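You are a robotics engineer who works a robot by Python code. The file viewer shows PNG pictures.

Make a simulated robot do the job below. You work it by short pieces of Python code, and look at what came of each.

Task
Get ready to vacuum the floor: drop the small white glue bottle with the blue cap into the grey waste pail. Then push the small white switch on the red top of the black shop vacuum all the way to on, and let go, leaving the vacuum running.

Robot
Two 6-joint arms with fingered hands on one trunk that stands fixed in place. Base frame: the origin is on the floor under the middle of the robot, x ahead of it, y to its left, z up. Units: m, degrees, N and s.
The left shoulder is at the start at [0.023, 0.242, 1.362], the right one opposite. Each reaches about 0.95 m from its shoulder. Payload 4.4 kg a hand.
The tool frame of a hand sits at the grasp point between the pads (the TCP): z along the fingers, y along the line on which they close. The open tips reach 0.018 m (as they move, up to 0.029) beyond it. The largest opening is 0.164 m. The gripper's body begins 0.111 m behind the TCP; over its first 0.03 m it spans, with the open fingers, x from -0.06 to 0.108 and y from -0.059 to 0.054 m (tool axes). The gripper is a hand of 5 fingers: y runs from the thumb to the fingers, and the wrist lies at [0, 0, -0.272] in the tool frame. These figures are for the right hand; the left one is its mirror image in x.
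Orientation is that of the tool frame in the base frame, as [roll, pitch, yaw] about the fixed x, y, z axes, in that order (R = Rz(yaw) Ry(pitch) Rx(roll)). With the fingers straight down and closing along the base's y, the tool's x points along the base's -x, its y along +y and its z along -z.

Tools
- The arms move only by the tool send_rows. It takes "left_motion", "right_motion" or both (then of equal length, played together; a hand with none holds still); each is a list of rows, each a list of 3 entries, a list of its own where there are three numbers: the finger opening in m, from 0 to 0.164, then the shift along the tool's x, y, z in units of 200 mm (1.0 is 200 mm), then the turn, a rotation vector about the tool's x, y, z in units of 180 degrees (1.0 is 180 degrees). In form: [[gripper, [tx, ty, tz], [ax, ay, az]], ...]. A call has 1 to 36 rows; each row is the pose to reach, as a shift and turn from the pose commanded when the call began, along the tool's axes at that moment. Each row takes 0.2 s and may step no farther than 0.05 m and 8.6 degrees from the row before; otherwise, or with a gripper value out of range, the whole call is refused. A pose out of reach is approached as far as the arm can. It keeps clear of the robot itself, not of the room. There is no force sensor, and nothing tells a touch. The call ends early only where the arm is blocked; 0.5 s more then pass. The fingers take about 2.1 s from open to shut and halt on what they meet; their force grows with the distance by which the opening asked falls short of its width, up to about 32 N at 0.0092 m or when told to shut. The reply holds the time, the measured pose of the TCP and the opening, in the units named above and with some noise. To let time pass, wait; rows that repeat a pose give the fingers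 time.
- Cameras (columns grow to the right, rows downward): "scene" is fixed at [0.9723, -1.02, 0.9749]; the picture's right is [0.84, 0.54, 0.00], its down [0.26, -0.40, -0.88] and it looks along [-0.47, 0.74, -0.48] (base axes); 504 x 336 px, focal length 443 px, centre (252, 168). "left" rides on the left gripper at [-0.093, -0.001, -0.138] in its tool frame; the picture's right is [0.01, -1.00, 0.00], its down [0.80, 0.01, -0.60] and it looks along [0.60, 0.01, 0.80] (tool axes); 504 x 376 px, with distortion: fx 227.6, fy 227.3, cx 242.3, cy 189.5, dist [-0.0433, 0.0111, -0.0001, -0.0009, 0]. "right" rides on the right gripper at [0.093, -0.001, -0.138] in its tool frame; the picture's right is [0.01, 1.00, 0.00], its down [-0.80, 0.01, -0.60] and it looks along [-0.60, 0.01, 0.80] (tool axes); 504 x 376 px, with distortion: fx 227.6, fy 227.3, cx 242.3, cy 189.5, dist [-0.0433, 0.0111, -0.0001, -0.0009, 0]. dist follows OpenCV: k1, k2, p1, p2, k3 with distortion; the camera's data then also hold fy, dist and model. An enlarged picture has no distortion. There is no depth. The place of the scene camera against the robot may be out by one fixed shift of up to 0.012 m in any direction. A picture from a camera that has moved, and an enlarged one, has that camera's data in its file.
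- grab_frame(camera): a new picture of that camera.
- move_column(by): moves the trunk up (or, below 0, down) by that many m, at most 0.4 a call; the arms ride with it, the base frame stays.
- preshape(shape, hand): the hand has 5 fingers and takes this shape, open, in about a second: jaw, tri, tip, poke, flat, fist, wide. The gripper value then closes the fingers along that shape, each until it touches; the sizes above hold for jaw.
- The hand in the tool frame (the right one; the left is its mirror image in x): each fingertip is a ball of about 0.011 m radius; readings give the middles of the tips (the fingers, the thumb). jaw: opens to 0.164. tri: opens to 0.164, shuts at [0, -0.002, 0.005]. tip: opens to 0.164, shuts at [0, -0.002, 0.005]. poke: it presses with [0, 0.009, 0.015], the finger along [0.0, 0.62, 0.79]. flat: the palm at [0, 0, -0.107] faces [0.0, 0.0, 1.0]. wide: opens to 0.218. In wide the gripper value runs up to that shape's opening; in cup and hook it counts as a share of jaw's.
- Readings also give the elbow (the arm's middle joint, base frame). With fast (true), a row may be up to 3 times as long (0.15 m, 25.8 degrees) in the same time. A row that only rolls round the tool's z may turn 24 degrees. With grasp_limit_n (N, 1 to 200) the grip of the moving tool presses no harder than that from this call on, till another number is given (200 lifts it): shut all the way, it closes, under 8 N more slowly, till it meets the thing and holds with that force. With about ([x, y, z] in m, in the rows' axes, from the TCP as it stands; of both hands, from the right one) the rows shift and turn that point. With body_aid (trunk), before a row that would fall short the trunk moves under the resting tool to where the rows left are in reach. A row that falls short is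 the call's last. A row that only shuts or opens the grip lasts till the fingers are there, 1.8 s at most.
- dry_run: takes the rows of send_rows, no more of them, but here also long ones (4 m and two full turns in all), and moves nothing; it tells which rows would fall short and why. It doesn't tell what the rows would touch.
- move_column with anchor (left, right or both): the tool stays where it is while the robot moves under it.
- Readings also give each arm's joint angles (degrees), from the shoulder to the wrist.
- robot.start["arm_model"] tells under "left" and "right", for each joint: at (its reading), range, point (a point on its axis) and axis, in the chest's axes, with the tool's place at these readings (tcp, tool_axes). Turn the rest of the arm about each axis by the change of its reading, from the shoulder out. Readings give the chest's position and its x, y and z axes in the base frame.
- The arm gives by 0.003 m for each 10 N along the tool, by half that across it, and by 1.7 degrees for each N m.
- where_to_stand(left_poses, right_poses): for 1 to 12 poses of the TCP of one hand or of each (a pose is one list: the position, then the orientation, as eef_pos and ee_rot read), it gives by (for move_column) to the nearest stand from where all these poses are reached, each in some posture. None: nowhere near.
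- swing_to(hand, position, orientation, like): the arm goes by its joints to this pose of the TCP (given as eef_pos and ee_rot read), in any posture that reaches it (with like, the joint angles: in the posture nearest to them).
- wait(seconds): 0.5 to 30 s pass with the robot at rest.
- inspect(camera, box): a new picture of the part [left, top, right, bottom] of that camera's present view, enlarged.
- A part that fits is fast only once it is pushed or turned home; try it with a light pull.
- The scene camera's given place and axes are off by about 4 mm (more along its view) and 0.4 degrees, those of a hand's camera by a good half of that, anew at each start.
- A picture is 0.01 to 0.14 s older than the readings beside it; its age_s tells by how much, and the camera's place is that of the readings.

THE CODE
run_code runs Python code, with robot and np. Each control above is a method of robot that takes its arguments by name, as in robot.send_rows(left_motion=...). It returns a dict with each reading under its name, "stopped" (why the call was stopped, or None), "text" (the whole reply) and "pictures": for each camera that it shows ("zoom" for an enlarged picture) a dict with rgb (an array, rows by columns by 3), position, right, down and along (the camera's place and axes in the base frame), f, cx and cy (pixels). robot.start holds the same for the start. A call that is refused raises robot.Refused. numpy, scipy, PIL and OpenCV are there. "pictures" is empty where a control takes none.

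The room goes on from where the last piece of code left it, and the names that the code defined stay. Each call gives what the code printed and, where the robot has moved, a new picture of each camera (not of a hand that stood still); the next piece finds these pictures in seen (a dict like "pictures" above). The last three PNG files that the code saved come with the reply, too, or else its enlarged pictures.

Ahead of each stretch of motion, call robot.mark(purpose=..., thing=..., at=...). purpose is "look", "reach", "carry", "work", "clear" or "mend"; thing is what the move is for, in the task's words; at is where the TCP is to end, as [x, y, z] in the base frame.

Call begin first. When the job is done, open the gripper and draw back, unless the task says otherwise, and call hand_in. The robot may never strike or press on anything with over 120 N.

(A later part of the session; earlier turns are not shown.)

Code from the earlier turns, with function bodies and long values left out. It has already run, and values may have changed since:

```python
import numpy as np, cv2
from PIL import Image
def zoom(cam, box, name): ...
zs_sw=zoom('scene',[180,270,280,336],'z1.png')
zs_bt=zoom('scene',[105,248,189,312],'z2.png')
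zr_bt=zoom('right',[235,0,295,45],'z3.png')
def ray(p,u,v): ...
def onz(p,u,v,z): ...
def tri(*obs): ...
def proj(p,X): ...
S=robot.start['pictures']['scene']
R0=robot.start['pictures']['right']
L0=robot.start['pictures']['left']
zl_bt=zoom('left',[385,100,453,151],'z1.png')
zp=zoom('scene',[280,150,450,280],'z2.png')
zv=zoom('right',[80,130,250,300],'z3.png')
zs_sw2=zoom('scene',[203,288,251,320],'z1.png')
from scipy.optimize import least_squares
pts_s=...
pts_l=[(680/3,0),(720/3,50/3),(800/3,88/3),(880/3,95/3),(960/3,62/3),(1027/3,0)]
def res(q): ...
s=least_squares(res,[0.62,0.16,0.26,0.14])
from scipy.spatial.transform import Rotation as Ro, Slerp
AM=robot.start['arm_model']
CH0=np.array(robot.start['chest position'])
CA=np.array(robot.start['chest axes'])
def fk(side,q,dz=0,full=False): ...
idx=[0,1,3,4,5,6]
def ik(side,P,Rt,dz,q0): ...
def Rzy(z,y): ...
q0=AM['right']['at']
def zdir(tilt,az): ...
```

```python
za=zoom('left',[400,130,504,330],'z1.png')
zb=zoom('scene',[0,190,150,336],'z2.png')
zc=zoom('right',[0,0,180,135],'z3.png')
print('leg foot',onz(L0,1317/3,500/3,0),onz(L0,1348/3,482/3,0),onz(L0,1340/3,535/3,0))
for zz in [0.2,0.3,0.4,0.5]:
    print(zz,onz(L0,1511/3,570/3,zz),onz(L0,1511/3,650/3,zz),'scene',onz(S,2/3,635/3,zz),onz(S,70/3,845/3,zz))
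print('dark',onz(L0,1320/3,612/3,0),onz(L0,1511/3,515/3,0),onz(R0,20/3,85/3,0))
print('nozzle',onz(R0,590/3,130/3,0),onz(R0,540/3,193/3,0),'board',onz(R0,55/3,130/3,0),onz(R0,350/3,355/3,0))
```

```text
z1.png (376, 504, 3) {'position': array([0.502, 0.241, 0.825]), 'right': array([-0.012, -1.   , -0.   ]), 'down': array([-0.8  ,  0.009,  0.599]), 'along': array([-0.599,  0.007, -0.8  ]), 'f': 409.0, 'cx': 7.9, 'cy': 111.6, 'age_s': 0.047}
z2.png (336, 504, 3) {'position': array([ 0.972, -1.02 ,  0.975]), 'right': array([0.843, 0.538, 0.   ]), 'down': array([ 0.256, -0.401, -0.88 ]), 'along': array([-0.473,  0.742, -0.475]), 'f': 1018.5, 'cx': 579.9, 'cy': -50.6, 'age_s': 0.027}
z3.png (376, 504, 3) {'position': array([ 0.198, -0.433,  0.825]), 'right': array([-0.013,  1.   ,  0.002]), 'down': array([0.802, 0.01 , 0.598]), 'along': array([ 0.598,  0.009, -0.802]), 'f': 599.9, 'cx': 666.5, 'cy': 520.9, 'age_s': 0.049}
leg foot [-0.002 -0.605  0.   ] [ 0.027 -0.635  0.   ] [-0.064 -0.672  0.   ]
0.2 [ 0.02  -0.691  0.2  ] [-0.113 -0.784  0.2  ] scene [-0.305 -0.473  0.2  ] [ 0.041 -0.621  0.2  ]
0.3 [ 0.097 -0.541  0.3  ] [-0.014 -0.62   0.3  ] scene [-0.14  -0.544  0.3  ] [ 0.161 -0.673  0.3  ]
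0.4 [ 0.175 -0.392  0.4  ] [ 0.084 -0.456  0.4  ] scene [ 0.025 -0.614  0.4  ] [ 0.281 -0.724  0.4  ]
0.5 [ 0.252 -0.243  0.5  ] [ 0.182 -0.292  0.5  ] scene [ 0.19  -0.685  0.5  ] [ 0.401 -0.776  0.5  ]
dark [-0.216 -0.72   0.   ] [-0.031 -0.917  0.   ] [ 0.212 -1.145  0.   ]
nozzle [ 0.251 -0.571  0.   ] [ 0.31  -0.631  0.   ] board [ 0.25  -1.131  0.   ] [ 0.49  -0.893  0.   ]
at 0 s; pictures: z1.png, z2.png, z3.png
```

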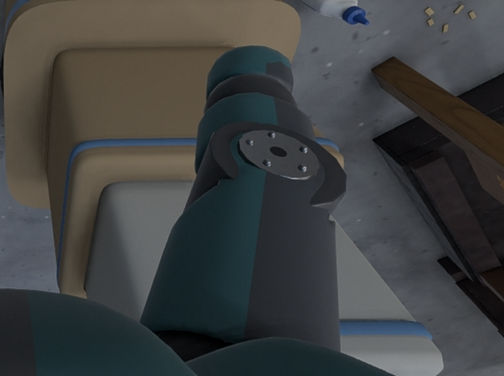

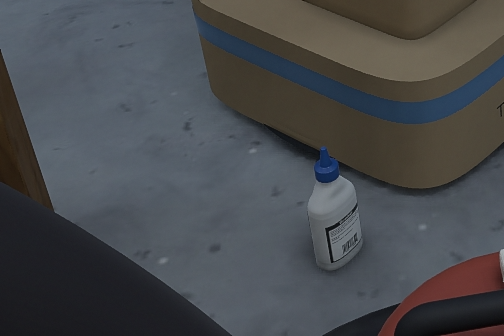

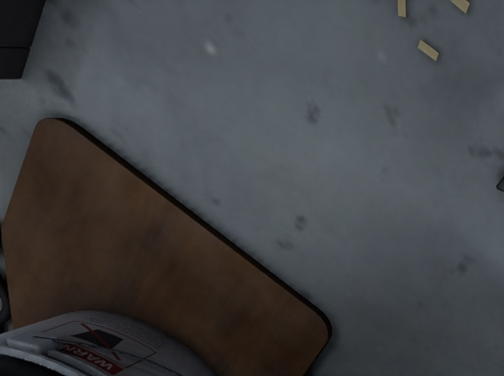

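```python
def Rof(e): return Ro.from_euler('xyz',e,degrees=True).as_matrix()
def Eof(R): return Ro.from_matrix(R).as_euler('xyz',degrees=True)
cmd={s:[np.array(robot.start[s+'_eef_pos']),Rof(robot.start[s+'_ee_rot']),0.164] for s in ['left','right']}
from scipy.interpolate import PchipInterpolator, CubicSpline
def path(side,wps,n=None,vmax=0.042,wmax=7.5,ease=True):
    """wps: list of (P,R,grip); smooth curve through them, eased at both ends"""
    W=[tuple(cmd[side])]+[(np.array(p,float),r,g) for p,r,g in wps]
    seg=[max(np.linalg.norm(b[0]-a[0])/vmax,np.degrees(Ro.from_matrix(b[1]@a[1].T).magnitude())/wmax,1e-3) for a,b in zip(W,W[1:])]
    t=np.r_[0,np.cumsum(seg)]
    Pi=PchipInterpolator(t,np.array([w[0] for w in W])); Si=Slerp(t,Ro.from_matrix([w[1] for w in W]))
    if n is None: n=int(np.ceil(t[-1]*1.08))+(3 if ease else 0)
    v=np.ones(n)
    if ease and n>=5: v[0]=v[-1]=0.3; v[1]=v[-2]=0.7
    s=np.clip(np.cumsum(v)/v.sum()*t[-1],0,t[-1])
    return [(Pi(x),Si(x).as_matrix(),float(np.interp(x,t,[w[2] for w in W]))) for x in s]
def rows(side,pp):
    P0,R0_,_=cmd[side]
    return [[round(g,4),(R0_.T@(p-P0)/0.2).tolist(),(Ro.from_matrix(R0_.T@r).as_rotvec()/np.pi).tolist()] for p,r,g in pp]
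def steps(side,pp):
    W=[tuple(cmd[side])]+pp
    return len(pp),max(np.linalg.norm(b[0]-a[0]) for a,b in zip(W,W[1:])),max(np.degrees(Ro.from_matrix(b[1]@a[1].T).magnitude()) for a,b in zip(W,W[1:]))
def show(r,sides=('right',)):
    print('t',r['time_s'],'stopped',r['stopped'],'trunk',r.get('trunk travel left (down, up)'))
    for s in sides:
        print(s,r[s+'_eef_pos'],r[s+'_ee_rot'],'grip',r[s+'_grip_width'],'q',r[s+'_joint angles'],'elbow',r[s+'_elbow'])
        print('  err',np.array(r[s+'_eef_pos'])-cmd[s][0],np.degrees(Ro.from_matrix(Rof(r[s+'_ee_rot'])@cmd[s][1].T).as_rotvec()))
def go(right=None,left=None,**kw):
    a={}
    if right: a['right_motion']=rows('right',right)
    if left: a['left_motion']=rows('left',left)
    r=robot.send_rows(**a,**kw)
    if right: cmd['right']=list(right[-1])
    if left: cmd['left']=list(left[-1])
    show(r,[s for s,x in (('right',right),('left',left)) if x])
    return r
Rg=Rzy(zdir(15,90),[1,0,0])
for P,Rt in [((0.195,-0.371,0.287),Rg),((0.195,-0.371,0.095),Rg),((0.25,-0.37,0.33),Rg),((0.45,-0.15,0.42),Rzy(zdir(28,55),[1,0,0])),((0.58,0.11,0.40),Rzy(zdir(36,50),[1,0,0])),((0.59,0.125,0.31),Rzy(zdir(36,50),[1,0,0]))]:
    for dz in [-0.4,-0.45]:
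        q,e=ik('right',np.array(P),Rt,dz,[10,0,0,60,0,-50,0]);print(dz,P,q.round(0),round(e,4),fk('right',q,dz,True)[2][3])
pr=path('right',[((0.195,-0.375,0.687),Rg,0.11)])
pl=path('left',[((0.33,0.42,0.72),cmd['left'][1],0.164)],n=len(pr))
print(steps('right',pr),steps('left',pl))
print(robot.dry_run(right_motion=rows('right',pr),left_motion=rows('left',pl))['text'])
print(robot.where_to_stand(right_poses=[[0.195,-0.371,0.095,*Eof(Rg)],[0.59,0.125,0.31,*Eof(Rzy(zdir(36,50),[1,0,0]))]])['text'])
```

```text
-0.4 (0.195, -0.371, 0.287) [-25.  29.   0.  97.  45. -74.  -8.] 0.0 [-0.107 -0.406  0.673]
-0.45 (0.195, -0.371, 0.287) [-27.  34.   0. 107.  48. -78.  -2.] 0.0 [-0.119 -0.432  0.644]
-0.4 (0.195, -0.371, 0.095) [ -3.  18.   0.  40.  48. -48. -37.] 0.0 [ 0.027 -0.353  0.625]
-0.45 (0.195, -0.371, 0.095) [-12.  20.   0.  61.  43. -57. -26.] 0.0 [-0.031 -0.363  0.582]
-0.4 (0.25, -0.37, 0.33) [-19.  32.   0. 100.  46. -81.  -2.] 0.0 [-0.068 -0.424  0.67 ]
-0.45 (0.25, -0.37, 0.33) [-20.  37.   0. 109.  51. -84.   4.] 0.0 [-0.074 -0.453  0.642]
-0.4 (0.45, -0.15, 0.42) [  1.   3.   0. 104.  25. -87.   6.] 0.0 [ 0.053 -0.258  0.609]
-0.45 (0.45, -0.15, 0.42) [  2.   4.   0. 111.  26. -95.  11.] 0.0 [ 0.065 -0.264  0.561]
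-0.4 (0.58, 0.11, 0.4) [ 23. -20.   0.  64.   6. -58.  14.] 0.0 [ 0.167 -0.108  0.665]
-0.45 (0.58, 0.11, 0.4) [ 23. -22.   0.  73.   3. -67.  15.] 0.0 [ 0.16  -0.097  0.618]
-0.4 (0.59, 0.125, 0.31) [ 37. -16.   0.  27.  16. -33.  12.] 0.0 [ 0.236 -0.119  0.702]
-0.45 (0.59, 0.125, 0.31) [ 29. -19.   0.  49.   8. -48.  15.] 0.0 [ 0.197 -0.113  0.628]
(17, np.float64(0.00742364390908462), np.float64(6.071634159827453)) (17, np.float64(0.01318588302356398), np.float64(1.7570225734329824e-17))
every row is in reach
left fingertips at the last pose, as now bent (base frame): [[0.373, 0.514, 0.715], [0.344, 0.514, 0.715], [0.316, 0.514, 0.715], [0.287, 0.514, 0.715], [0.33, 0.324, 0.718]]
right fingertips at the last pose, as now bent (base frame): [[0.288, -0.33, 0.693], [0.288, -0.358, 0.686], [0.288, -0.385, 0.678], [0.288, -0.413, 0.671], [0.099, -0.372, 0.685]]
by: None
at 0 s; pictures: scene
```

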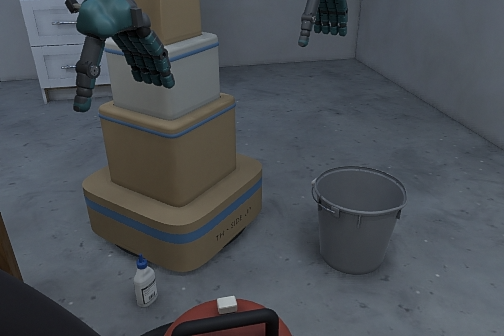

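```python
def wts(*poses):
    r=robot.where_to_stand(right_poses=[[*map(float,p),*map(float,Eof(R))] for p,R in poses]); return r['text'].split('\n')[0]
print('grasp',wts(((0.195,-0.371,0.095),Rg)))
for P in [(0.59,0.125,0.31),(0.59,0.125,0.36),(0.60,0.10,0.34)]:
  for tilt,az in [(25,70),(36,50),(36,70),(45,60),(45,80),(55,70),(60,60)]:
    R_=Rzy(zdir(tilt,az),[1,0,0])
    print(P,tilt,az,wts((P,R_)),'| both',wts((P,R_),((0.195,-0.371,0.095),Rg)), ik('right',np.array(P),R_,-0.45,[10,0,0,60,0,-50,0])[0].round(0))
```

```text
grasp by: -0.5
(0.59, 0.125, 0.31) 25 70 by: None | both by: None [ 51. -14.   0.  21.  18. -52.  16.]
(0.59, 0.125, 0.31) 36 50 by: None | both by: None [ 29. -19.   0.  49.   8. -48.  15.]
(0.59, 0.125, 0.31) 36 70 by: None | both by: None [ 40. -13.   0.  33.  28. -52.   8.]
(0.59, 0.125, 0.31) 45 60 by: None | both by: None [ 30. -14.   0.  45.  31. -45.   3.]
(0.59, 0.125, 0.31) 45 80 by: -0.5 | both by: -0.5 [ 51.  -8.   0.  10.  57. -48. -14.]
(0.59, 0.125, 0.31) 55 70 by: None | both by: None [ 38.  -8.   0.  25.  64. -45. -19.]
(0.59, 0.125, 0.31) 60 60 by: None | both by: None [ 28. -10.   0.  37.  65. -39. -21.]
(0.59, 0.125, 0.36) 25 70 by: None | both by: None [ 43. -16.   0.  43.  12. -67.  20.]
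(0.59, 0.125, 0.36) 36 50 by: None | both by: None [ 26. -21.   0.  61.   5. -58.  16.]
(0.59, 0.125, 0.36) 36 70 by: None | both by: None [ 36. -14.   0.  50.  22. -63.  13.]
(0.59, 0.125, 0.36) 45 60 by: None | both by: None [ 26. -16.   0.  59.  25. -55.   9.]
(0.59, 0.125, 0.36) 45 80 by: None | both by: None [ 40.  -9.   0.  39.  42. -62.   3.]
(0.59, 0.125, 0.36) 55 70 by: None | both by: None [ 30.  -9.   0.  48.  50. -54.  -3.]
(0.59, 0.125, 0.36) 60 60 by: None | both by: None [ 22. -12.   0.  55.  50. -46.  -5.]
(0.6, 0.1, 0.34) 25 70 by: None | both by: None [ 44. -13.   0.  38.  15. -64.  17.]
(0.6, 0.1, 0.34) 36 50 by: None | both by: None [ 28. -17.   0.  57.   9. -55.  14.]
(0.6, 0.1, 0.34) 36 70 by: None | both by: None [ 37. -11.   0.  45.  27. -60.  10.]
(0.6, 0.1, 0.34) 45 60 by: None | both by: None [ 28. -12.   0.  54.  30. -53.   6.]
(0.6, 0.1, 0.34) 45 80 by: -0.6 | both by: -0.6 [ 44.  -6.   0.  29.  49. -58.  -4.]
(0.6, 0.1, 0.34) 55 70 by: -0.5 | both by: -0.5 [ 33.  -6.   0.  40.  57. -52.  -9.]
(0.6, 0.1, 0.34) 60 60 by: None | both by: None [ 25.  -9.   0.  49.  58. -45. -11.]
at 0 s; pictures: scene
```

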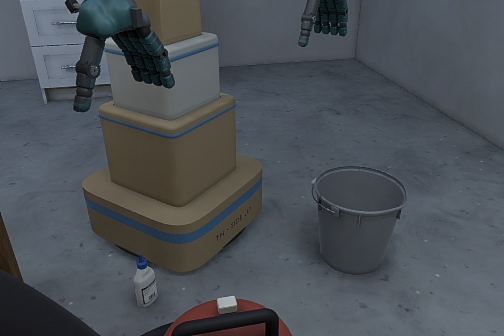

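```python
def dry(P,R_,dzz=0.45,left=True):
    pp=[(np.array([0.45,-0.2,0.85]),Rzy(zdir(30,70),[1,0,0]),0.05),(np.array(P)+[0,0,dzz],R_,0.05)]
    a={'right_motion':rows('right',pp)}
    if left: a['left_motion']=rows('left',[pl[-1],pl[-1]])
    return robot.dry_run(**a)['text']
for P,tilt,az in [((0.59,0.125,0.31),36,50),((0.59,0.125,0.36),45,80),((0.60,0.10,0.34),55,70)]:
    print(P,tilt,az,dry(P,Rzy(zdir(tilt,az),[1,0,0])),'\n')
```

```text
(0.59, 0.125, 0.31) 36 50 right hand would fall short: row 2 (row 2: the arm would meet the robot's body; short by 0.179 m and 6.0 degrees; no clear posture reaches the last pose from here; with body_aid the robot looks for a place from which the rows are in reach)
left fingertips at the last pose, as now bent (base frame): [[0.373, 0.514, 0.715], [0.344, 0.514, 0.715], [0.316, 0.514, 0.715], [0.287, 0.514, 0.715], [0.33, 0.324, 0.718]]
right fingertips at the last pose, as now bent (base frame): [[0.679, 0.15, 0.808], [0.679, 0.125, 0.793], [0.679, 0.1, 0.78], [0.679, 0.075, 0.766], [0.503, 0.146, 0.727]] 

(0.59, 0.125, 0.36) 45 80 every row is in reach
left fingertips at the last pose, as now bent (base frame): [[0.373, 0.514, 0.715], [0.344, 0.514, 0.715], [0.316, 0.514, 0.715], [0.287, 0.514, 0.715], [0.33, 0.324, 0.718]]
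right fingertips at the last pose, as now bent (base frame): [[0.684, 0.154, 0.845], [0.684, 0.133, 0.825], [0.683, 0.114, 0.805], [0.683, 0.093, 0.785], [0.496, 0.138, 0.8]] 

(0.6, 0.1, 0.34) 55 70 every row is in reach
left fingertips at the last pose, as now bent (base frame): [[0.373, 0.514, 0.715], [0.344, 0.514, 0.715], [0.316, 0.514, 0.715], [0.287, 0.514, 0.715], [0.33, 0.324, 0.718]]
right fingertips at the last pose, as now bent (base frame): [[0.692, 0.112, 0.838], [0.691, 0.094, 0.814], [0.691, 0.078, 0.792], [0.691, 0.06, 0.769], [0.509, 0.126, 0.773]]
at 0 s; pictures: scene
```

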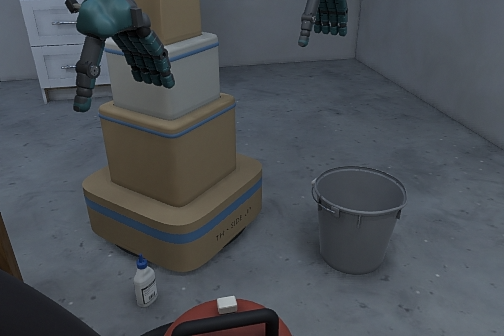

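```python
Rpre=Rzy(zdir(10,90),[1,0,0])
Rg=Rzy(zdir(20,90),[1,0,0])
pr=path('right',[((0.197,-0.371,0.687),Rpre,0.11)],n=15)
pl=path('left',[((0.33,0.42,0.76),cmd['left'][1],0.164)],n=len(pr))
print(steps('right',pr),steps('left',pl))
robot.mark(purpose='reach',thing='small white glue bottle with the blue cap',at=[0.195,-0.371,0.09])
r=go(right=pr,left=pl)
```

```text
(15, np.float64(0.008600075684268621), np.float64(6.964190300426509)) (15, np.float64(0.016031070054759077), np.float64(1.7570225734329824e-17))
t 4.2 stopped None trunk [-0.614, 0.128]
right [0.1966, -0.3698, 0.6886] [179.9, -9.9, 89.9] grip 0.1108 q [-25.8, 25.7, 0.0, 101.6, 35.8, -76.0, -5.1] elbow [-0.1149, -0.3882, 1.0661]
  err [-0.     0.001  0.002] [-0.1   -0.098 -0.117]
left [0.3322, 0.4213, 0.7622] [179.9, -0.1, -180.0] grip 0.1637 q [-7.5, 30.3, 0.0, 99.8, 30.1, -91.1, 92.7] elbow [0.0008, 0.42, 1.0558]
  err [0.002 0.001 0.002] [-0. -0. -0.]
at 4 s; pictures: scene, right, left
```

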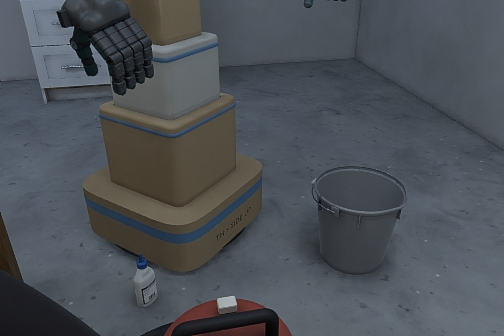

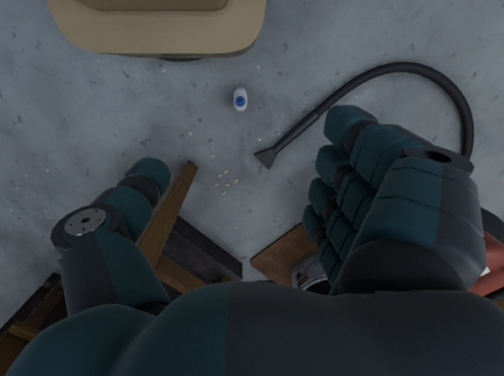

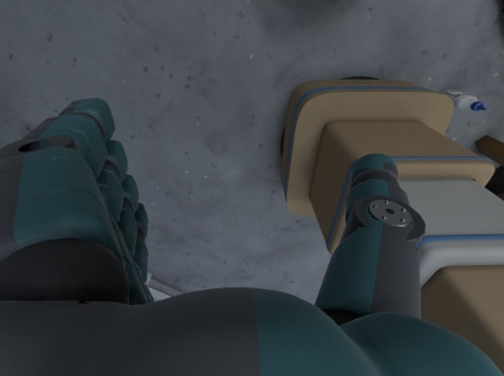

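```python
R1=seen['right']
z1=zoom('right',[0,140,280,376],'z1.png')
z2=zoom('right',[440,225,504,305],'z2.png')
z3=zoom('right',[210,76,270,121],'z3.png')
for P in [(0.01,-0.62,0),(0.01,-0.62,0.4),(0.01,-0.62,0.6),(0.01,-0.62,0.7),(0.01,-0.62,0.8),(0,-0.5,0.45),(0,-0.5,0.6),(0,-0.5,0.7),(0,-0.5,0.75)]:
    print(P,proj(R1,P))
```

```text
z1.png (376, 504, 3) {'position': array([ 0.196, -0.302,  0.839]), 'right': array([1.   , 0.012, 0.004]), 'down': array([ 0.009, -0.891,  0.453]), 'along': array([ 0.009, -0.453, -0.891]), 'f': 348.2, 'cx': 415.0, 'cy': 78.4, 'age_s': 0.02}
z2.png (376, 504, 3) {'position': array([ 0.196, -0.302,  0.839]), 'right': array([1.   , 0.012, 0.004]), 'down': array([ 0.009, -0.891,  0.453]), 'along': array([ 0.009, -0.453, -0.891]), 'f': 1015.4, 'cx': -727.4, 'cy': -163.7, 'age_s': 0.02}
z3.png (376, 504, 3) {'position': array([ 0.196, -0.302,  0.839]), 'right': array([1.   , 0.012, 0.004]), 'down': array([ 0.009, -0.891,  0.453]), 'along': array([ 0.009, -0.453, -0.891]), 'f': 1857.7, 'cx': 270.4, 'cy': 938.0, 'age_s': 0.02}
(0.01, -0.62, 0) [193.07  164.374]
(0.01, -0.62, 0.4) [161.146 224.463]
(0.01, -0.62, 0.6) [122.519 298.082]
(0.01, -0.62, 0.7) [ 85.283 369.3  ]
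(0.01, -0.62, 0.8) [  2.858 520.726]
(0, -0.5, 0.45) [138.523 188.607]
(0, -0.5, 0.6) [ 94.312 238.601]
(0, -0.5, 0.7) [ 35.985 304.933]
(0, -0.5, 0.75) [-16.922 364.065]
at 4 s; pictures: z1.png, z2.png, z3.png
```

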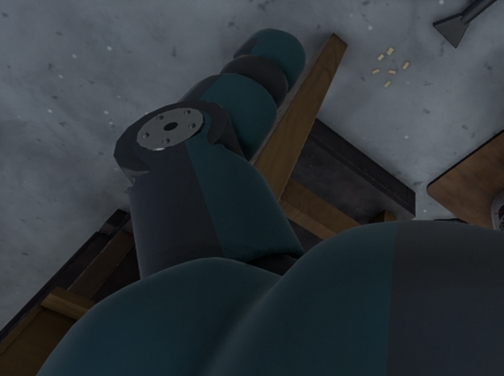

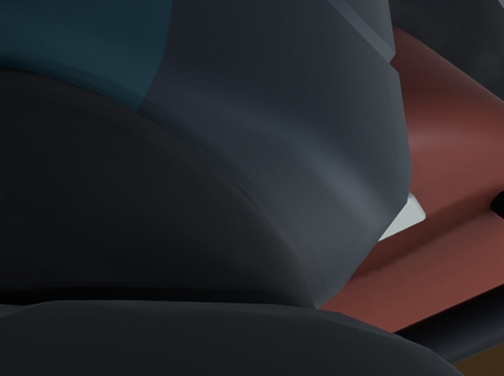

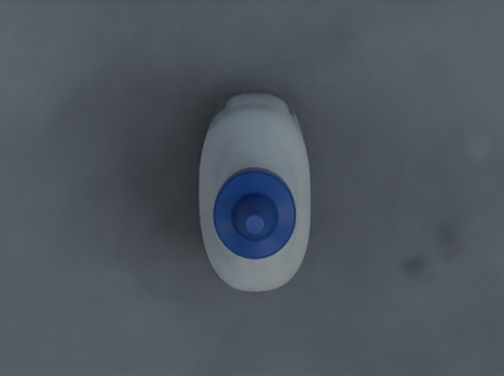

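```python
np.set_printoptions(precision=4,suppress=True,linewidth=160)
print('tip',tri((zs_bt,218,33),(zr_bt,279,194),(z3,254,224),(zl_bt,376,304)))
for zz in [0.10,0.115]:
    print([onz(z3,u,v,zz) for u,v in [(198,190),(311,190),(254,291)]])
for nm,(u,v) in {'far-right top':(655,163),'near-right top':(705,355),'far-left top':(305,220),'near-left top':(345,420)}.items():
    print(nm,tri((zs_sw2,u/2,v/2),(z2,425,217)),tri((zs_sw2,u/2,v/2),(z2,413,195)))
robot.mark(purpose='reach',thing='small white glue bottle with the blue cap',at=[0.195,-0.371,0.09])
r=robot.move_column(by=-0.4)
for s in cmd: cmd[s][0]=cmd[s][0]+[0,0,-0.4]
show(r,('right','left'));print(r['chest position'],r['chest axes'])
```

```text
tip (array([ 0.1947, -0.3703,  0.1778]), [0.0041, 0.0018, 0.0009, 0.0036])
[array([ 0.1728, -0.3672,  0.1   ]), array([ 0.2147, -0.3668,  0.1   ]), array([ 0.1938, -0.4027,  0.1   ])]
[array([ 0.1733, -0.3659,  0.115 ]), array([ 0.2143, -0.3655,  0.115 ]), array([ 0.1939, -0.4006,  0.115 ])]
far-right top (array([ 0.7034, -0.6446,  0.5221]), [0.0002, 0.0002]) (array([ 0.7001, -0.6385,  0.5158]), [0.0012, 0.0012])
near-right top (array([ 0.7127, -0.6515,  0.5159]), [0.0008, 0.0008]) (array([ 0.7095, -0.6454,  0.5094]), [0.0017, 0.0017])
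far-left top (array([ 0.6926, -0.6508,  0.522 ]), [0.0118, 0.0118]) (array([ 0.6892, -0.6449,  0.5158]), [0.0128, 0.0128])
near-left top (array([ 0.7019, -0.6581,  0.5157]), [0.0126, 0.0126]) (array([ 0.6986, -0.6522,  0.5093]), [0.0137, 0.0137])
t 9.7 stopped None trunk [-0.214, 0.528]
right [0.1969, -0.368, 0.2897] [-179.7, -9.9, 90.0] grip 0.1108 q [-23.4, 28.5, 0.0, 106.2, 38.2, -70.8, -2.7] elbow [-0.1041, -0.4035, 0.6944]
  err [-0.0001  0.003   0.0027] [-0.1     0.2955  0.0518]
left [0.3289, 0.4205, 0.3613] [179.9, -0.2, -180.0] grip 0.1637 q [-6.4, 36.0, 0.0, 107.7, 34.6, -87.1, 98.4] elbow [0.007, 0.4526, 0.6778]
  err [-0.0011  0.0005  0.0013] [-0.   0.1  0. ]
[0.0536, -0.0001, 0.961] [[0.98, -0.0001, -0.199], [0.0, 1.0, -0.0003], [0.199, 0.0003, 0.98]]
at 10 s; pictures: scene, right, left
```

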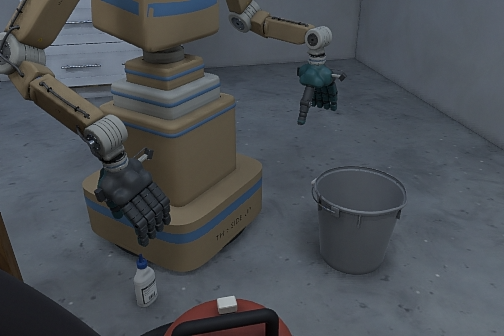

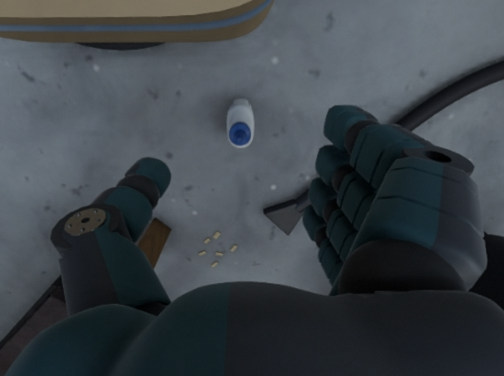

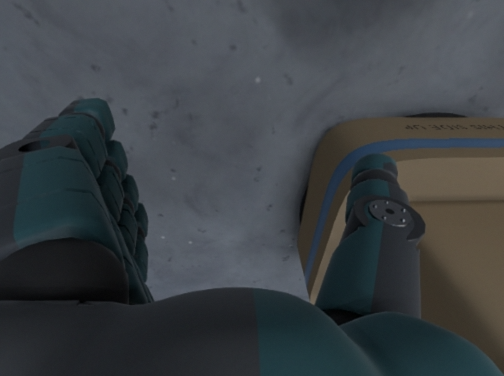

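```python
R2=seen['right']
z4=zoom('right',[195,90,285,158],'z1.png')
CH0=np.array(r['chest position']);CA=np.array(r['chest axes'])
print(fk('right',r['right_joint angles'])[0])
def dryp(*wp,g=0.05):
    return robot.dry_run(right_motion=rows('right',[(np.array(p),R_,g) for p,R_ in wp]))['text'].split('\n')[0]
print('grasp',dryp(((0.195,-0.37,0.09),Rg)),ik('right',np.array((0.195,-0.37,0.09)),Rg,0,[10,0,0,60,0,-50,0]))
for P in [(0.60,0.11,0.30),(0.60,0.11,0.33),(0.60,0.12,0.36)]:
  for tilt,az in [(36,60),(40,70),(45,70),(45,80),(50,70),(55,70)]:
    R_=Rzy(zdir(tilt,az),[1,0,0])
    q,e=ik('right',np.array(P),R_,0,[10,0,0,60,0,-50,0])
    print(P,tilt,az,q.round(0),round(e,4),dryp(((0.45,-0.2,0.42),Rzy(zdir(30,70),[1,0,0])),(P,R_))[:150])
print('sw',tri((zs_sw2,655/2,163/2),(z2,425,217)))
```

```text
z1.png (376, 504, 3) {'position': array([ 0.1982, -0.3015,  0.4415]), 'right': array([ 0.9999,  0.0117, -0.0024]), 'down': array([ 0.0115, -0.8906,  0.4547]), 'along': array([ 0.0031, -0.4547, -0.8906]), 'f': 1240.1, 'cx': 264.3, 'cy': 548.1, 'age_s': 0.05}
[ 0.1951 -0.3681  0.2928]
grasp every row is in reach (array([  3.555 ,  20.8843,   0.    ,  37.1795,  62.1001, -47.3327, -47.0048]), np.float64(4.048974426378351e-11))
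(0.6, 0.11, 0.3) 36 60 [ 39. -13.   0.  43.  22. -45.   7.] 0.0 right hand would fall short: row 2 (row 2: the arm would meet the robot's body; short by 0.139 m and 3.0 degrees; no clear posture reaches the last po
(0.6, 0.11, 0.3) 40 70 [ 44.  -9.   0.  34.  38. -46.  -2.] 0.0 every row is in reach
(0.6, 0.11, 0.3) 45 70 [ 44.  -8.   0.  31.  48. -44. -10.] 0.0 every row is in reach
(0.6, 0.11, 0.3) 45 80 [ 56.  -5.   0.  10.  61. -45. -21.] 0.0067 every row is in reach
(0.6, 0.11, 0.3) 50 70 [ 45.  -6.   0.  26.  61. -42. -20.] 0.0 every row is in reach
(0.6, 0.11, 0.3) 55 70 [ 51.  -5.   0.  10.  82. -41. -39.] 0.0009 every row is in reach
(0.6, 0.11, 0.33) 36 60 [ 36. -14.   0.  53.  18. -52.  10.] 0.0 right hand would fall short: row 2 (row 2: the arm would meet the robot's body; short by 0.143 m and 3.0 degrees; no clear posture reaches the last po
(0.6, 0.11, 0.33) 40 70 [ 40. -10.   0.  46.  32. -53.   4.] 0.0 every row is in reach
(0.6, 0.11, 0.33) 45 70 [ 39.  -9.   0.  45.  40. -51.  -2.] 0.0 every row is in reach
(0.6, 0.11, 0.33) 45 80 [ 47.  -6.   0.  32.  49. -54.  -7.] 0.0 every row is in reach
(0.6, 0.11, 0.33) 50 70 [ 38.  -7.   0.  43.  50. -49.  -8.] 0.0 every row is in reach
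(0.6, 0.11, 0.33) 55 70 [ 39.  -6.   0.  38.  61. -47. -16.] 0.0 every row is in reach
(0.6, 0.12, 0.36) 36 60 [ 35. -16.   0.  60.  14. -57.  13.] 0.0 right hand would fall short: row 2 (row 2: the arm would meet the robot's body; short by 0.159 m and 4.0 degrees; no clear posture reaches the last po
(0.6, 0.12, 0.36) 40 70 [ 38. -12.   0.  54.  28. -58.   8.] 0.0 right hand would fall short: row 2 (row 2: the arm would meet the robot's body; short by 0.089 m and 2.0 degrees; the last pose is in reach with the t
(0.6, 0.12, 0.36) 45 70 [ 36. -10.   0.  54.  35. -56.   4.] 0.0 right hand would fall short: row 2 (row 2: the arm would meet the robot's body; short by 0.054 m and 2.0 degrees; the last pose is in reach with the t
(0.6, 0.12, 0.36) 45 80 [ 44.  -7.   0.  43.  43. -59.   0.] 0.0 every row is in reach
(0.6, 0.12, 0.36) 50 70 [ 36.  -9.   0.  52.  44. -53.  -1.] 0.0 every row is in reach
(0.6, 0.12, 0.36) 55 70 [ 35.  -8.   0.  49.  53. -51.  -8.] 0.0 every row is in reach
sw (array([ 0.7034, -0.6446,  0.5221]), [0.0002, 0.0002])
at 10 s; pictures: scene, z1.png
```

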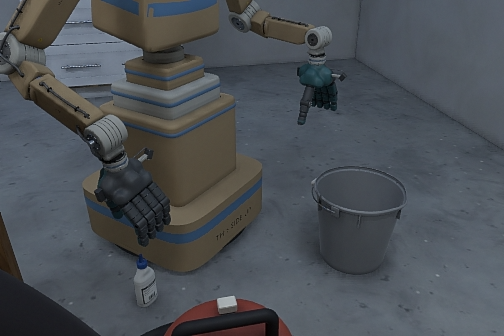

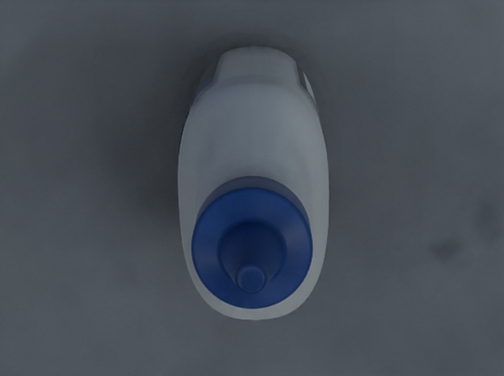

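```python
print('tip',tri((zs_bt,218,33),(zr_bt,279,194),(z3,254,224),(zl_bt,376,304),(z4,251,279)))
print(onz(z4,251,279,0.178),onz(z4,252,248,0.155),[onz(z4,u,v,0.105) for u,v in [(178,185),(329,185),(254,320)]])
robot.mark(purpose='reach',thing='small white glue bottle with the blue cap',at=[0.196,-0.372,0.088])
pr=path('right',[((0.196,-0.373,0.17),Rg,0.10),((0.196,-0.373,0.088),Rg,0.085)],vmax=0.035)
print(steps('right',pr))
r=go(right=pr)
```

```text
tip (array([ 0.1949, -0.3705,  0.1781]), [0.0041, 0.0016, 0.001, 0.0037, 0.0009])
[ 0.1955 -0.3712  0.178 ] [ 0.1955 -0.37    0.155 ] [array([ 0.1752, -0.3655,  0.105 ]), array([ 0.2153, -0.365 ,  0.105 ]), array([ 0.1957, -0.402 ,  0.105 ])]
(10, np.float64(0.024880468372180893), np.float64(2.12590842492939))
t 12.2 stopped None trunk [-0.214, 0.528]
right [0.1945, -0.3701, 0.091] [-179.8, -19.9, 89.8] grip 0.0829 q [2.2, 21.0, 0.0, 39.7, 61.1, -47.8, -45.5] elbow [0.0521, -0.3667, 0.6272]
  err [-0.0015  0.0029  0.003 ] [-0.0997  0.1882 -0.1318]
at 12 s; pictures: scene, right
```

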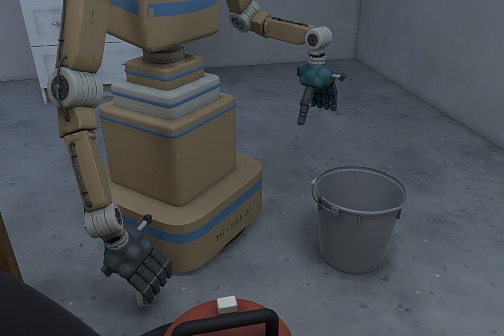

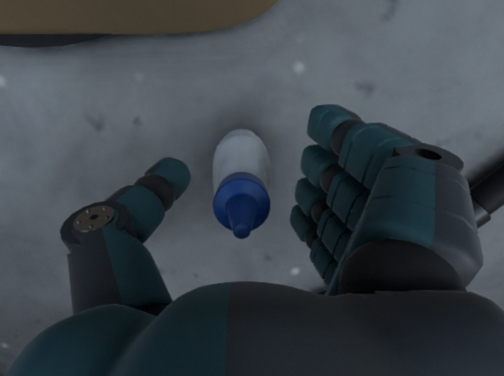

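```python
P,R_,_=cmd['right']
r=go(right=[(P,R_,0.0)],grasp_limit_n=18)
print(r['right_fingertips'])
```

```text
t 14.6 stopped None trunk [-0.214, 0.528]
right [0.1949, -0.3703, 0.0913] [-179.8, -19.8, 89.8] grip 0.0342 q [2.2, 21.0, 0.0, 40.0, 60.9, -47.8, -45.2] elbow [0.0502, -0.3682, 0.6254]
  err [-0.0011  0.0027  0.0033] [-0.1997  0.1884 -0.1319]
[[0.0432, 0.0269, 0.0071], [0.0143, 0.027, 0.0073], [-0.0137, 0.027, 0.0069], [-0.0425, 0.0269, 0.0072], [-0.0007, -0.0361, 0.0042]]
at 15 s; pictures: scene, right
```

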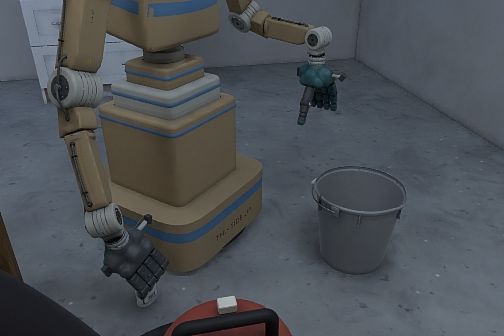

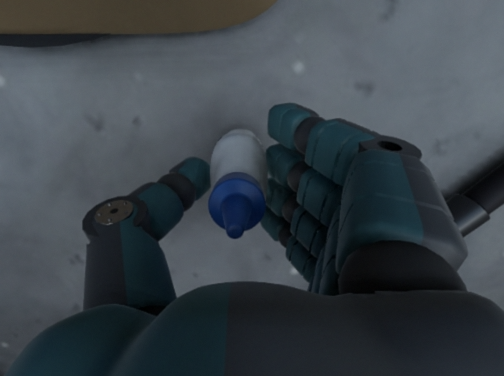

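```python
Rd=Rzy(zdir(45,74),[1,0,0])
wp=[((0.22,-0.385,0.19),Rg,0.0),((0.38,-0.31,0.34),Rzy(zdir(28,80),[1,0,0]),0.0),((0.54,-0.07,0.41),Rzy(zdir(40,76),[1,0,0]),0.0),((0.60,0.07,0.39),Rd,0.0),((0.607,0.113,0.32),Rd,0.0)]
pr=path('right',wp,vmax=0.04)
print(steps('right',pr))
print(robot.dry_run(right_motion=rows('right',pr))['text'])
Pg=np.array(r['right_eef_pos']);Rgm=Rof(r['right_ee_rot'])
bpts=[Rgm.T@(np.array([0.193+a,-0.3705+b,0])-Pg) for a in(-.02,.02) for b in (-.032,.032)]
q=r['right_joint angles']
for p,R_,g in pr:
    B=np.array([p+R_@b for b in bpts]); q,e=ik('right',p,R_,0,q)
    print(p,'bottom z %.3f'%B[:,2].min(),'r pail',np.linalg.norm(B[:,:2]-[0.623,0.157],axis=1).round(3),q.round(0))
```

```text
(27, np.float64(0.03887055586268395), np.float64(1.4396972832704193))
every row is in reach
right fingertips at the last pose, as now bent (base frame): [[0.635, 0.147, 0.35], [0.635, 0.126, 0.33], [0.635, 0.106, 0.311], [0.635, 0.085, 0.291], [0.573, 0.122, 0.314]]
[ 0.1971 -0.3755  0.0991] bottom z 0.008 r pail [0.72  0.671 0.696 0.645] [  2.  22.   0.  41.  61. -49. -45.]
[ 0.2009 -0.38    0.1245] bottom z 0.033 r pail [0.721 0.672 0.697 0.646] [ -3.  23.   0.  52.  58. -53. -38.]
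[ 0.2092 -0.3838  0.1588] bottom z 0.067 r pail [0.719 0.67  0.696 0.644] [ -7.  25.   0.  63.  56. -57. -31.]
[ 0.2197 -0.385   0.1892] bottom z 0.098 r pail [0.714 0.664 0.691 0.639] [ -9.  27.   0.  72.  56. -61. -26.]
[ 0.2346 -0.3826  0.2167] bottom z 0.124 r pail [0.701 0.65  0.679 0.626] [-10.  29.   0.  77.  57. -64. -22.]
[ 0.256  -0.3757  0.2436] bottom z 0.150 r pail [0.681 0.629 0.66  0.606] [-10.  31.   0.  82.  58. -66. -18.]
[ 0.2818 -0.3652  0.2691] bottom z 0.175 r pail [0.656 0.603 0.635 0.581] [ -9.  32.   0.  86.  59. -69. -14.]
[ 0.3098 -0.3519  0.2926] bottom z 0.198 r pail [0.628 0.574 0.608 0.552] [ -7.  33.   0.  89.  60. -71. -11.]
[ 0.338  -0.3369  0.3132] bottom z 0.218 r pail [0.598 0.543 0.58  0.523] [ -5.  33.   0.  91.  60. -74.  -7.]
[ 0.3642 -0.321   0.3305] bottom z 0.235 r pail [0.569 0.513 0.552 0.495] [ -2.  32.   0.  92.  60. -76.  -5.]
[ 0.3866 -0.3048  0.3438] bottom z 0.247 r pail [0.542 0.486 0.526 0.468] [  1.  31.   0.  93.  60. -77.  -3.]
[ 0.4074 -0.285   0.356 ] bottom z 0.259 r pail [0.512 0.456 0.497 0.439] [  3.  30.   0.  93.  59. -79.  -1.]
[ 0.4278 -0.261   0.3677] bottom z 0.270 r pail [0.479 0.423 0.465 0.407] [  6.  28.   0.  93.  58. -80.   1.]
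[ 0.4477 -0.2336  0.3787] bottom z 0.281 r pail [0.444 0.387 0.43  0.372] [  8.  25.   0.  94.  56. -82.   3.]
[ 0.4669 -0.2037  0.3885] bottom z 0.290 r pail [0.406 0.349 0.394 0.335] [ 11.  21.   0.  93.  54. -83.   5.]
[ 0.4855 -0.1722  0.3969] bottom z 0.299 r pail [0.367 0.311 0.356 0.297] [ 14.  18.   0.  93.  51. -84.   7.]
[ 0.5034 -0.1399  0.4035] bottom z 0.305 r pail [0.328 0.272 0.317 0.258] [ 16.  14.   0.  91.  49. -84.   8.]
[ 0.5204 -0.1078  0.408 ] bottom z 0.309 r pail [0.289 0.233 0.28  0.221] [ 19.  11.   0.  89.  47. -83.   8.]
[ 0.5366 -0.0766  0.4099] bottom z 0.311 r pail [0.252 0.196 0.243 0.184] [ 21.   7.   0.  86.  45. -82.   8.]
[ 0.5527 -0.045   0.4093] bottom z 0.311 r pail [0.214 0.159 0.207 0.148] [ 24.   4.   0.  83.  42. -80.   8.]
[ 0.5693 -0.0106  0.4065] bottom z 0.308 r pail [0.174 0.119 0.169 0.11 ] [ 27.   1.   0.  78.  40. -77.   8.]
[0.5844 0.0236 0.4017] bottom z 0.303 r pail [0.135 0.08  0.132 0.073] [ 30.  -2.   0.  72.  39. -73.   7.]
[0.5958 0.0541 0.395 ] bottom z 0.296 r pail [0.1   0.047 0.1   0.042] [ 33.  -4.   0.  66.  39. -69.   6.]
[0.6017 0.0781 0.3851] bottom z 0.286 r pail [0.075 0.026 0.075 0.023] [ 35.  -6.   0.  61.  39. -65.   5.]
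[0.6054 0.0975 0.3576] bottom z 0.259 r pail [0.055 0.022 0.057 0.019] [ 39.  -7.   0.  50.  41. -58.   1.]
[0.6068 0.1088 0.3316] bottom z 0.233 r pail [0.045 0.027 0.047 0.025] [ 43.  -7.   0.  39.  45. -52.  -4.]
[0.607 0.113 0.32 ] bottom z 0.221 r pail [0.041 0.03  0.043 0.028] [ 46.  -7.   0.  32.  48. -48.  -7.]
at 15 s; pictures: scene
```

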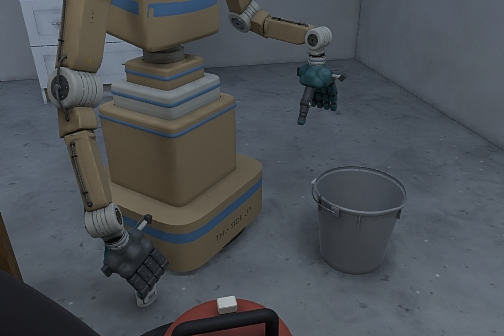

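```python
robot.mark(purpose='carry',thing='small white glue bottle into the grey waste pail',at=[0.607,0.113,0.32])
r=go(right=pr)
print(r['right_fingertips'])
```

```text
t 21.2 stopped None trunk [-0.214, 0.528]
right [0.6062, 0.1141, 0.3211] [168.8, -43.7, 89.8] grip 0.0335 q [42.7, -7.4, 0.0, 38.4, 44.5, -50.8, -4.4] elbow [0.2732, -0.1614, 0.6673]
  err [-0.0008  0.0011  0.0011] [-0.1684  0.0286 -0.1729]
[[0.0432, 0.0259, 0.0066], [0.0145, 0.0263, 0.0077], [-0.0138, 0.0263, 0.0067], [-0.0434, 0.026, 0.007], [-0.0004, -0.0341, 0.0034]]
at 21 s; pictures: scene, right
```

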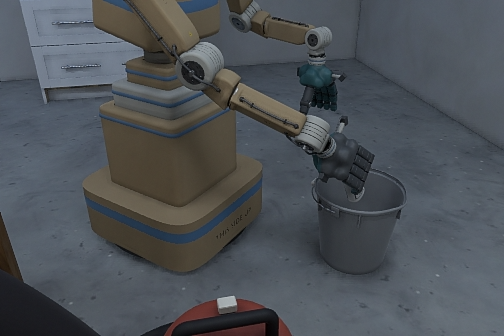

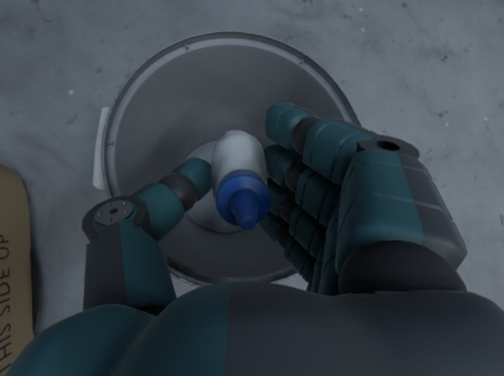

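```python
P,R_,_=cmd['right']
robot.mark(purpose='clear',thing='small white glue bottle',at=P.tolist())
r=go(right=[(P,R_,0.085)],grasp_limit_n=200)
```

```text
t 22.8 stopped None trunk [-0.214, 0.528]
right [0.6065, 0.1145, 0.3212] [168.9, -43.7, 89.8] grip 0.0843 q [42.9, -7.4, 0.0, 38.1, 44.6, -50.7, -4.4] elbow [0.2756, -0.1653, 0.6687]
  err [-0.0005  0.0015  0.0012] [-0.1683  0.1008 -0.1037]
at 23 s; pictures: scene, right
```

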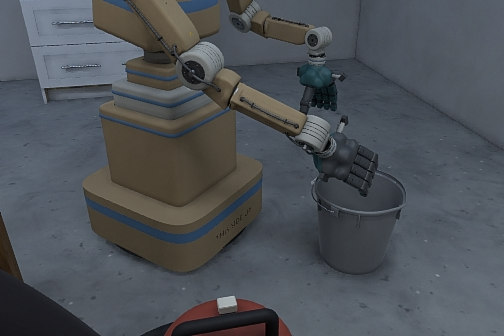

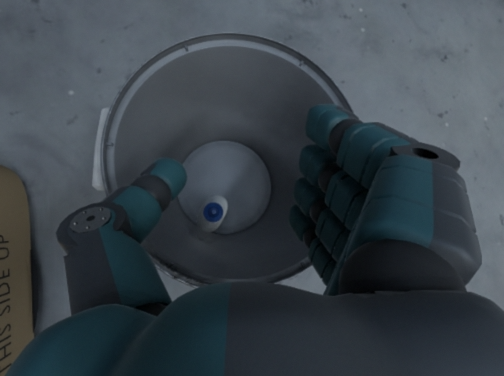

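```python
def campose(P,R_):
    c=dict(R2); c['position']=np.array(P)+R_@np.array([0.093,-0.001,-0.138])
    c['right']=R_@np.array([0.01,1,0]);c['down']=R_@np.array([-0.8,0.01,-0.6]);c['along']=R_@np.array([-0.6,0.01,0.8]); return c
def Rtar(tilt,az,roll):
    """roll 0: tool y forward/up; +90: tool y to the right, camera on top"""
    z=zdir(tilt,az);a=np.radians(az)
    return Rzy(z,[np.cos(a),np.sin(a),0.0])@Ro.from_euler('z',roll,degrees=True).as_matrix()
print([onz(zs_sw2,u/2,v/2,0.522) for u,v in [(655,163),(705,355),(345,420),(305,220)]])
SW=np.array([0.70,-0.655,0.52])
for P,t,a,ro in [((0.62,-0.45,0.63),42,-20,20),((0.62,-0.50,0.65),42,-25,30),((0.63,-0.53,0.64),42,-28,40),((0.62,-0.52,0.64),45,-28,30)]:
    R_=Rtar(t,a,ro); c=campose(P,R_)
    print(P,t,a,ro,R_[:,1],proj(c,SW),np.linalg.norm(c['position']-SW),ik('right',np.array(P),R_,0,[30,20,0,60,0,-50,0]))
Rm=Rtar(45,-28,30)
wp=[((0.60,0.07,0.40),Rd,0.085),((0.60,-0.20,0.56),Rzy(zdir(38,25),[1,-0.25,0]),0.085),((0.62,-0.52,0.64),Rm,0.085)]
pr=path('right',wp,vmax=0.045)
print(steps('right',pr))
print(robot.dry_run(right_motion=rows('right',pr))['text'])
q=r['right_joint angles']
for p,R_,g in pr:
    q,e=ik('right',p,R_,0,q);print(p,q.round(0),round(e,4))
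```

```text
[array([ 0.7032, -0.6447,  0.522 ]), array([ 0.7157, -0.6571,  0.522 ]), array([ 0.6993, -0.6743,  0.522 ]), array([ 0.6866, -0.6615,  0.522 ])]
(0.62, -0.45, 0.63) 42 -20 20 [ 0.5392 -0.5602  0.6288] [292.3799 189.4778] 0.40557567360956126 (array([ 18.5675,  47.7362,   0.    , 114.4399,  23.9903, -80.9346,  61.2592]), np.float64(5.978509105025175e-10))
(0.62, -0.5, 0.65) 42 -25 30 [ 0.372  -0.7251  0.5795] [282.9448 156.6568] 0.37820391625614824 (array([ 18.5371,  56.2067,   0.    , 111.5235,  29.057 , -79.1558,  77.0846]), np.float64(1.0547898426286652e-09))
(0.63, -0.53, 0.64) 42 -28 40 [ 0.2009 -0.8348  0.5126] [280.5453 144.1675] 0.34573945831786523 (array([ 19.4414,  56.1677,   0.    , 106.2164,  28.3758, -76.8494,  86.85  ]), np.float64(1.698549211323232e-11))
(0.62, -0.52, 0.64) 45 -28 30 [ 0.306  -0.729   0.6124] [273.9696 148.6229] 0.35863728186380534 (array([ 16.3289,  55.3355,   0.    , 110.5256,  24.1242, -75.8359,  79.7054]), np.float64(4.165977252670832e-11))
(21, np.float64(0.04091833159514048), np.float64(5.024205625318214))
every row is in reach
right fingertips at the last pose, as now bent (base frame): [[0.671, -0.534, 0.684], [0.65, -0.551, 0.674], [0.63, -0.568, 0.664], [0.609, -0.585, 0.654], [0.605, -0.478, 0.605]]
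[0.6059 0.1084 0.3312] [ 43.  -7.   0.  39.  45. -52.  -4.] 0.0
[0.6031 0.0969 0.3569] [ 38.  -7.   0.  51.  40. -59.   1.] 0.0
[0.6003 0.0777 0.3901] [ 35.  -6.   0.  62.  38. -66.   6.] 0.0
[0.6    0.0545 0.4167] [ 32.  -5.   0.  72.  35. -71.  10.] 0.0
[0.6    0.0271 0.4412] [ 29.  -5.   0.  82.  31. -74.  14.] 0.0
[ 0.6    -0.0039  0.4641] [ 26.  -4.   0.  90.  28. -78.  18.] 0.0
[ 0.6    -0.0376  0.4855] [ 25.  -2.   0.  96.  26. -80.  21.] 0.0
[ 0.6    -0.0733  0.5051] [ 23.   1.   0. 102.  25. -82.  24.] 0.0
[ 0.6    -0.11    0.5231] [ 22.   5.   0. 107.  25. -84.  28.] 0.0
[ 0.6    -0.147   0.5394] [ 21.   9.   0. 111.  25. -85.  31.] 0.0
[ 0.6    -0.1835  0.5539] [ 20.  14.   0. 114.  26. -85.  35.] 0.0
[ 0.6001 -0.219   0.5668] [ 19.  19.   0. 117.  26. -84.  40.] 0.0
[ 0.6009 -0.2548  0.5791] [ 19.  24.   0. 118.  26. -84.  45.] 0.0
[ 0.6024 -0.2912  0.5908] [ 18.  29.   0. 119.  26. -83.  51.] 0.0
[ 0.6044 -0.328   0.6018] [ 18.  35.   0. 120.  26. -82.  57.] 0.0
[ 0.6069 -0.3654  0.6119] [ 17.  40.   0. 119.  26. -81.  63.] 0.0
[ 0.6099 -0.4033  0.6209] [ 17.  45.   0. 118.  26. -79.  68.] 0.0
[ 0.6131 -0.4417  0.6287] [ 16.  49.   0. 116.  26. -78.  72.] 0.0
[ 0.6165 -0.4806  0.6351] [ 16.  53.   0. 114.  25. -77.  76.] 0.0
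[ 0.6189 -0.5081  0.6387] [ 16.  55.   0. 112.  24. -76.  79.] 0.0
[ 0.62 -0.52  0.64] [ 16.  55.   0. 111.  24. -76.  80.] 0.0
at 23 s; pictures: scene
```

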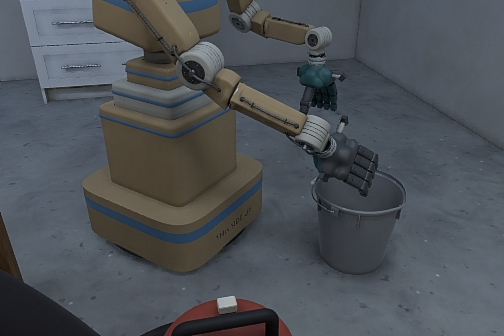

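```python
im=Image.fromarray(z1['rgb']); a=np.clip((z1['rgb']/255.)**0.6*255,0,255).astype(np.uint8); Image.fromarray(a).resize((1260,940),Image.LANCZOS).save('z1.png')
print('legs',[onz(z1,u,v,0) for u,v in [(340,38),(388,212),(48,295),(130,215)]])
def elb(pr,q):
    for p,R_,g in pr[::2]+[pr[-1]]:
        q,e=ik('right',p,R_,0,q);f=fk('right',q,0,True)[2];print(p,q.round(0),round(e,4),'elbow',f[3].round(3),'wrist',f[5].round(3))
elb(pr[-6:],[16,50,0,110,25,-76,70])
Rm=Rtar(36,-35,25)
wp=[((0.61,0.07,0.40),Rd,0.085),((0.68,-0.20,0.55),Rzy(zdir(33,25),[1,-0.25,0]),0.085),((0.68,-0.55,0.64),Rm,0.085)]
pr=path('right',wp,vmax=0.045)
print(proj(campose(wp[-1][0],Rm),SW))
elb(pr,r['right_joint angles'])
for t,a,ro in [(30,-30,30),(35,-30,30),(35,-30,90),(40,-30,90),(30,-50,90),(35,-10,90)]:
    R_=Rtar(t,a,ro);q,e=ik('right',SW,R_,0,[30,40,0,60,0,-50,60]);print(t,a,ro,q.round(0),round(e,4),fk('right',q,0,True)[2][3])
```

```text
legs [array([ 0.0115, -0.6151,  0.    ]), array([ 0.1196, -1.2331,  0.    ]), array([-1.2268, -1.698 ,  0.    ]), array([-0.7483, -1.2538,  0.    ])]
[ 0.6069 -0.3654  0.6119] [ 17.  40.   0. 119.  26. -81.  63.] 0.0 elbow [ 0.149 -0.461  0.691] wrist [ 0.431 -0.352  0.819]
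[ 0.6131 -0.4417  0.6287] [ 16.  49.   0. 116.  26. -78.  72.] 0.0 elbow [ 0.146 -0.502  0.729] wrist [ 0.437 -0.389  0.829]
[ 0.6189 -0.5081  0.6387] [ 16.  55.   0. 112.  24. -76.  79.] 0.0 elbow [ 0.145 -0.523  0.756] wrist [ 0.448 -0.423  0.832]
[ 0.62 -0.52  0.64] [ 16.  55.   0. 111.  24. -76.  80.] 0.0 elbow [ 0.145 -0.526  0.76 ] wrist [ 0.45  -0.43   0.832]
[258.571  163.8365]
[0.6071 0.1084 0.3312] [ 43.  -7.   0.  38.  45. -52.  -4.] 0.0 elbow [ 0.275 -0.165  0.672] wrist [ 0.554 -0.076  0.524]
[0.6093 0.0778 0.3901] [ 37.  -5.   0.  60.  39. -65.   5.] 0.0 elbow [ 0.244 -0.182  0.65 ] wrist [ 0.556 -0.107  0.583]
[0.6192 0.028  0.4385] [ 33.  -4.   0.  76.  32. -73.  15.] 0.0 elbow [ 0.225 -0.197  0.639] wrist [ 0.547 -0.136  0.643]
[ 0.6411 -0.0354  0.479 ] [ 32.   1.   0.  86.  28. -79.  22.] 0.0 elbow [ 0.229 -0.225  0.638] wrist [ 0.547 -0.172  0.695]
[ 0.6646 -0.1063  0.5133] [ 34.   7.   0.  91.  27. -82.  27.] 0.0 elbow [ 0.241 -0.264  0.644] wrist [ 0.551 -0.212  0.737]
[ 0.679  -0.1788  0.5422] [ 34.  14.   0.  95.  26. -84.  31.] 0.0 elbow [ 0.247 -0.306  0.654] wrist [ 0.549 -0.252  0.77 ]
[ 0.68   -0.2492  0.5673] [ 33.  22.   0.  99.  25. -86.  39.] 0.0 elbow [ 0.244 -0.349  0.665] wrist [ 0.539 -0.289  0.796]
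[ 0.68   -0.3214  0.5904] [ 33.  30.   0. 101.  26. -87.  48.] 0.0 elbow [ 0.242 -0.394  0.684] wrist [ 0.533 -0.328  0.819]
[ 0.68   -0.3956  0.6108] [ 32.  37.   0. 100.  27. -87.  56.] 0.0 elbow [ 0.239 -0.435  0.709] wrist [ 0.533 -0.369  0.838]
[ 0.68   -0.4718  0.6276] [ 33.  44.   0.  96.  27. -86.  62.] 0.0 elbow [ 0.236 -0.467  0.737] wrist [ 0.538 -0.412  0.852]
[ 0.68   -0.5381  0.6384] [ 34.  49.   0.  91.  26. -85.  66.] 0.0 elbow [ 0.237 -0.487  0.758] wrist [ 0.547 -0.451  0.859]
[ 0.68 -0.55  0.64] [ 34.  50.   0.  90.  26. -84.  67.] 0.0 elbow [ 0.238 -0.489  0.762] wrist [ 0.549 -0.458  0.86 ]
30 -30 30 [ 41.  48.   0.  50.  35. -61.  45.] 0.0 [ 0.2751 -0.4744  0.7768]
35 -30 30 [ 37.  48.   0.  57.  33. -57.  50.] 0.0 [ 0.2524 -0.4798  0.7624]
35 -30 90 [ 37.  48.   0.  57.  33. -57. 110.] 0.0 [ 0.2524 -0.4798  0.7624]
40 -30 90 [ 33.  48.   0.  61.  30. -52. 114.] 0.0 [ 0.2327 -0.4826  0.7505]
30 -50 90 [ 46.  44.   0.  48.  20. -67. 129.] 0.0 [ 0.3014 -0.4496  0.7756]
35 -10 90 [ 37.  52.   0.  50.  54. -53.  77.] 0.0 [ 0.2488 -0.4952  0.7793]
at 23 s; pictures: z1.png
```

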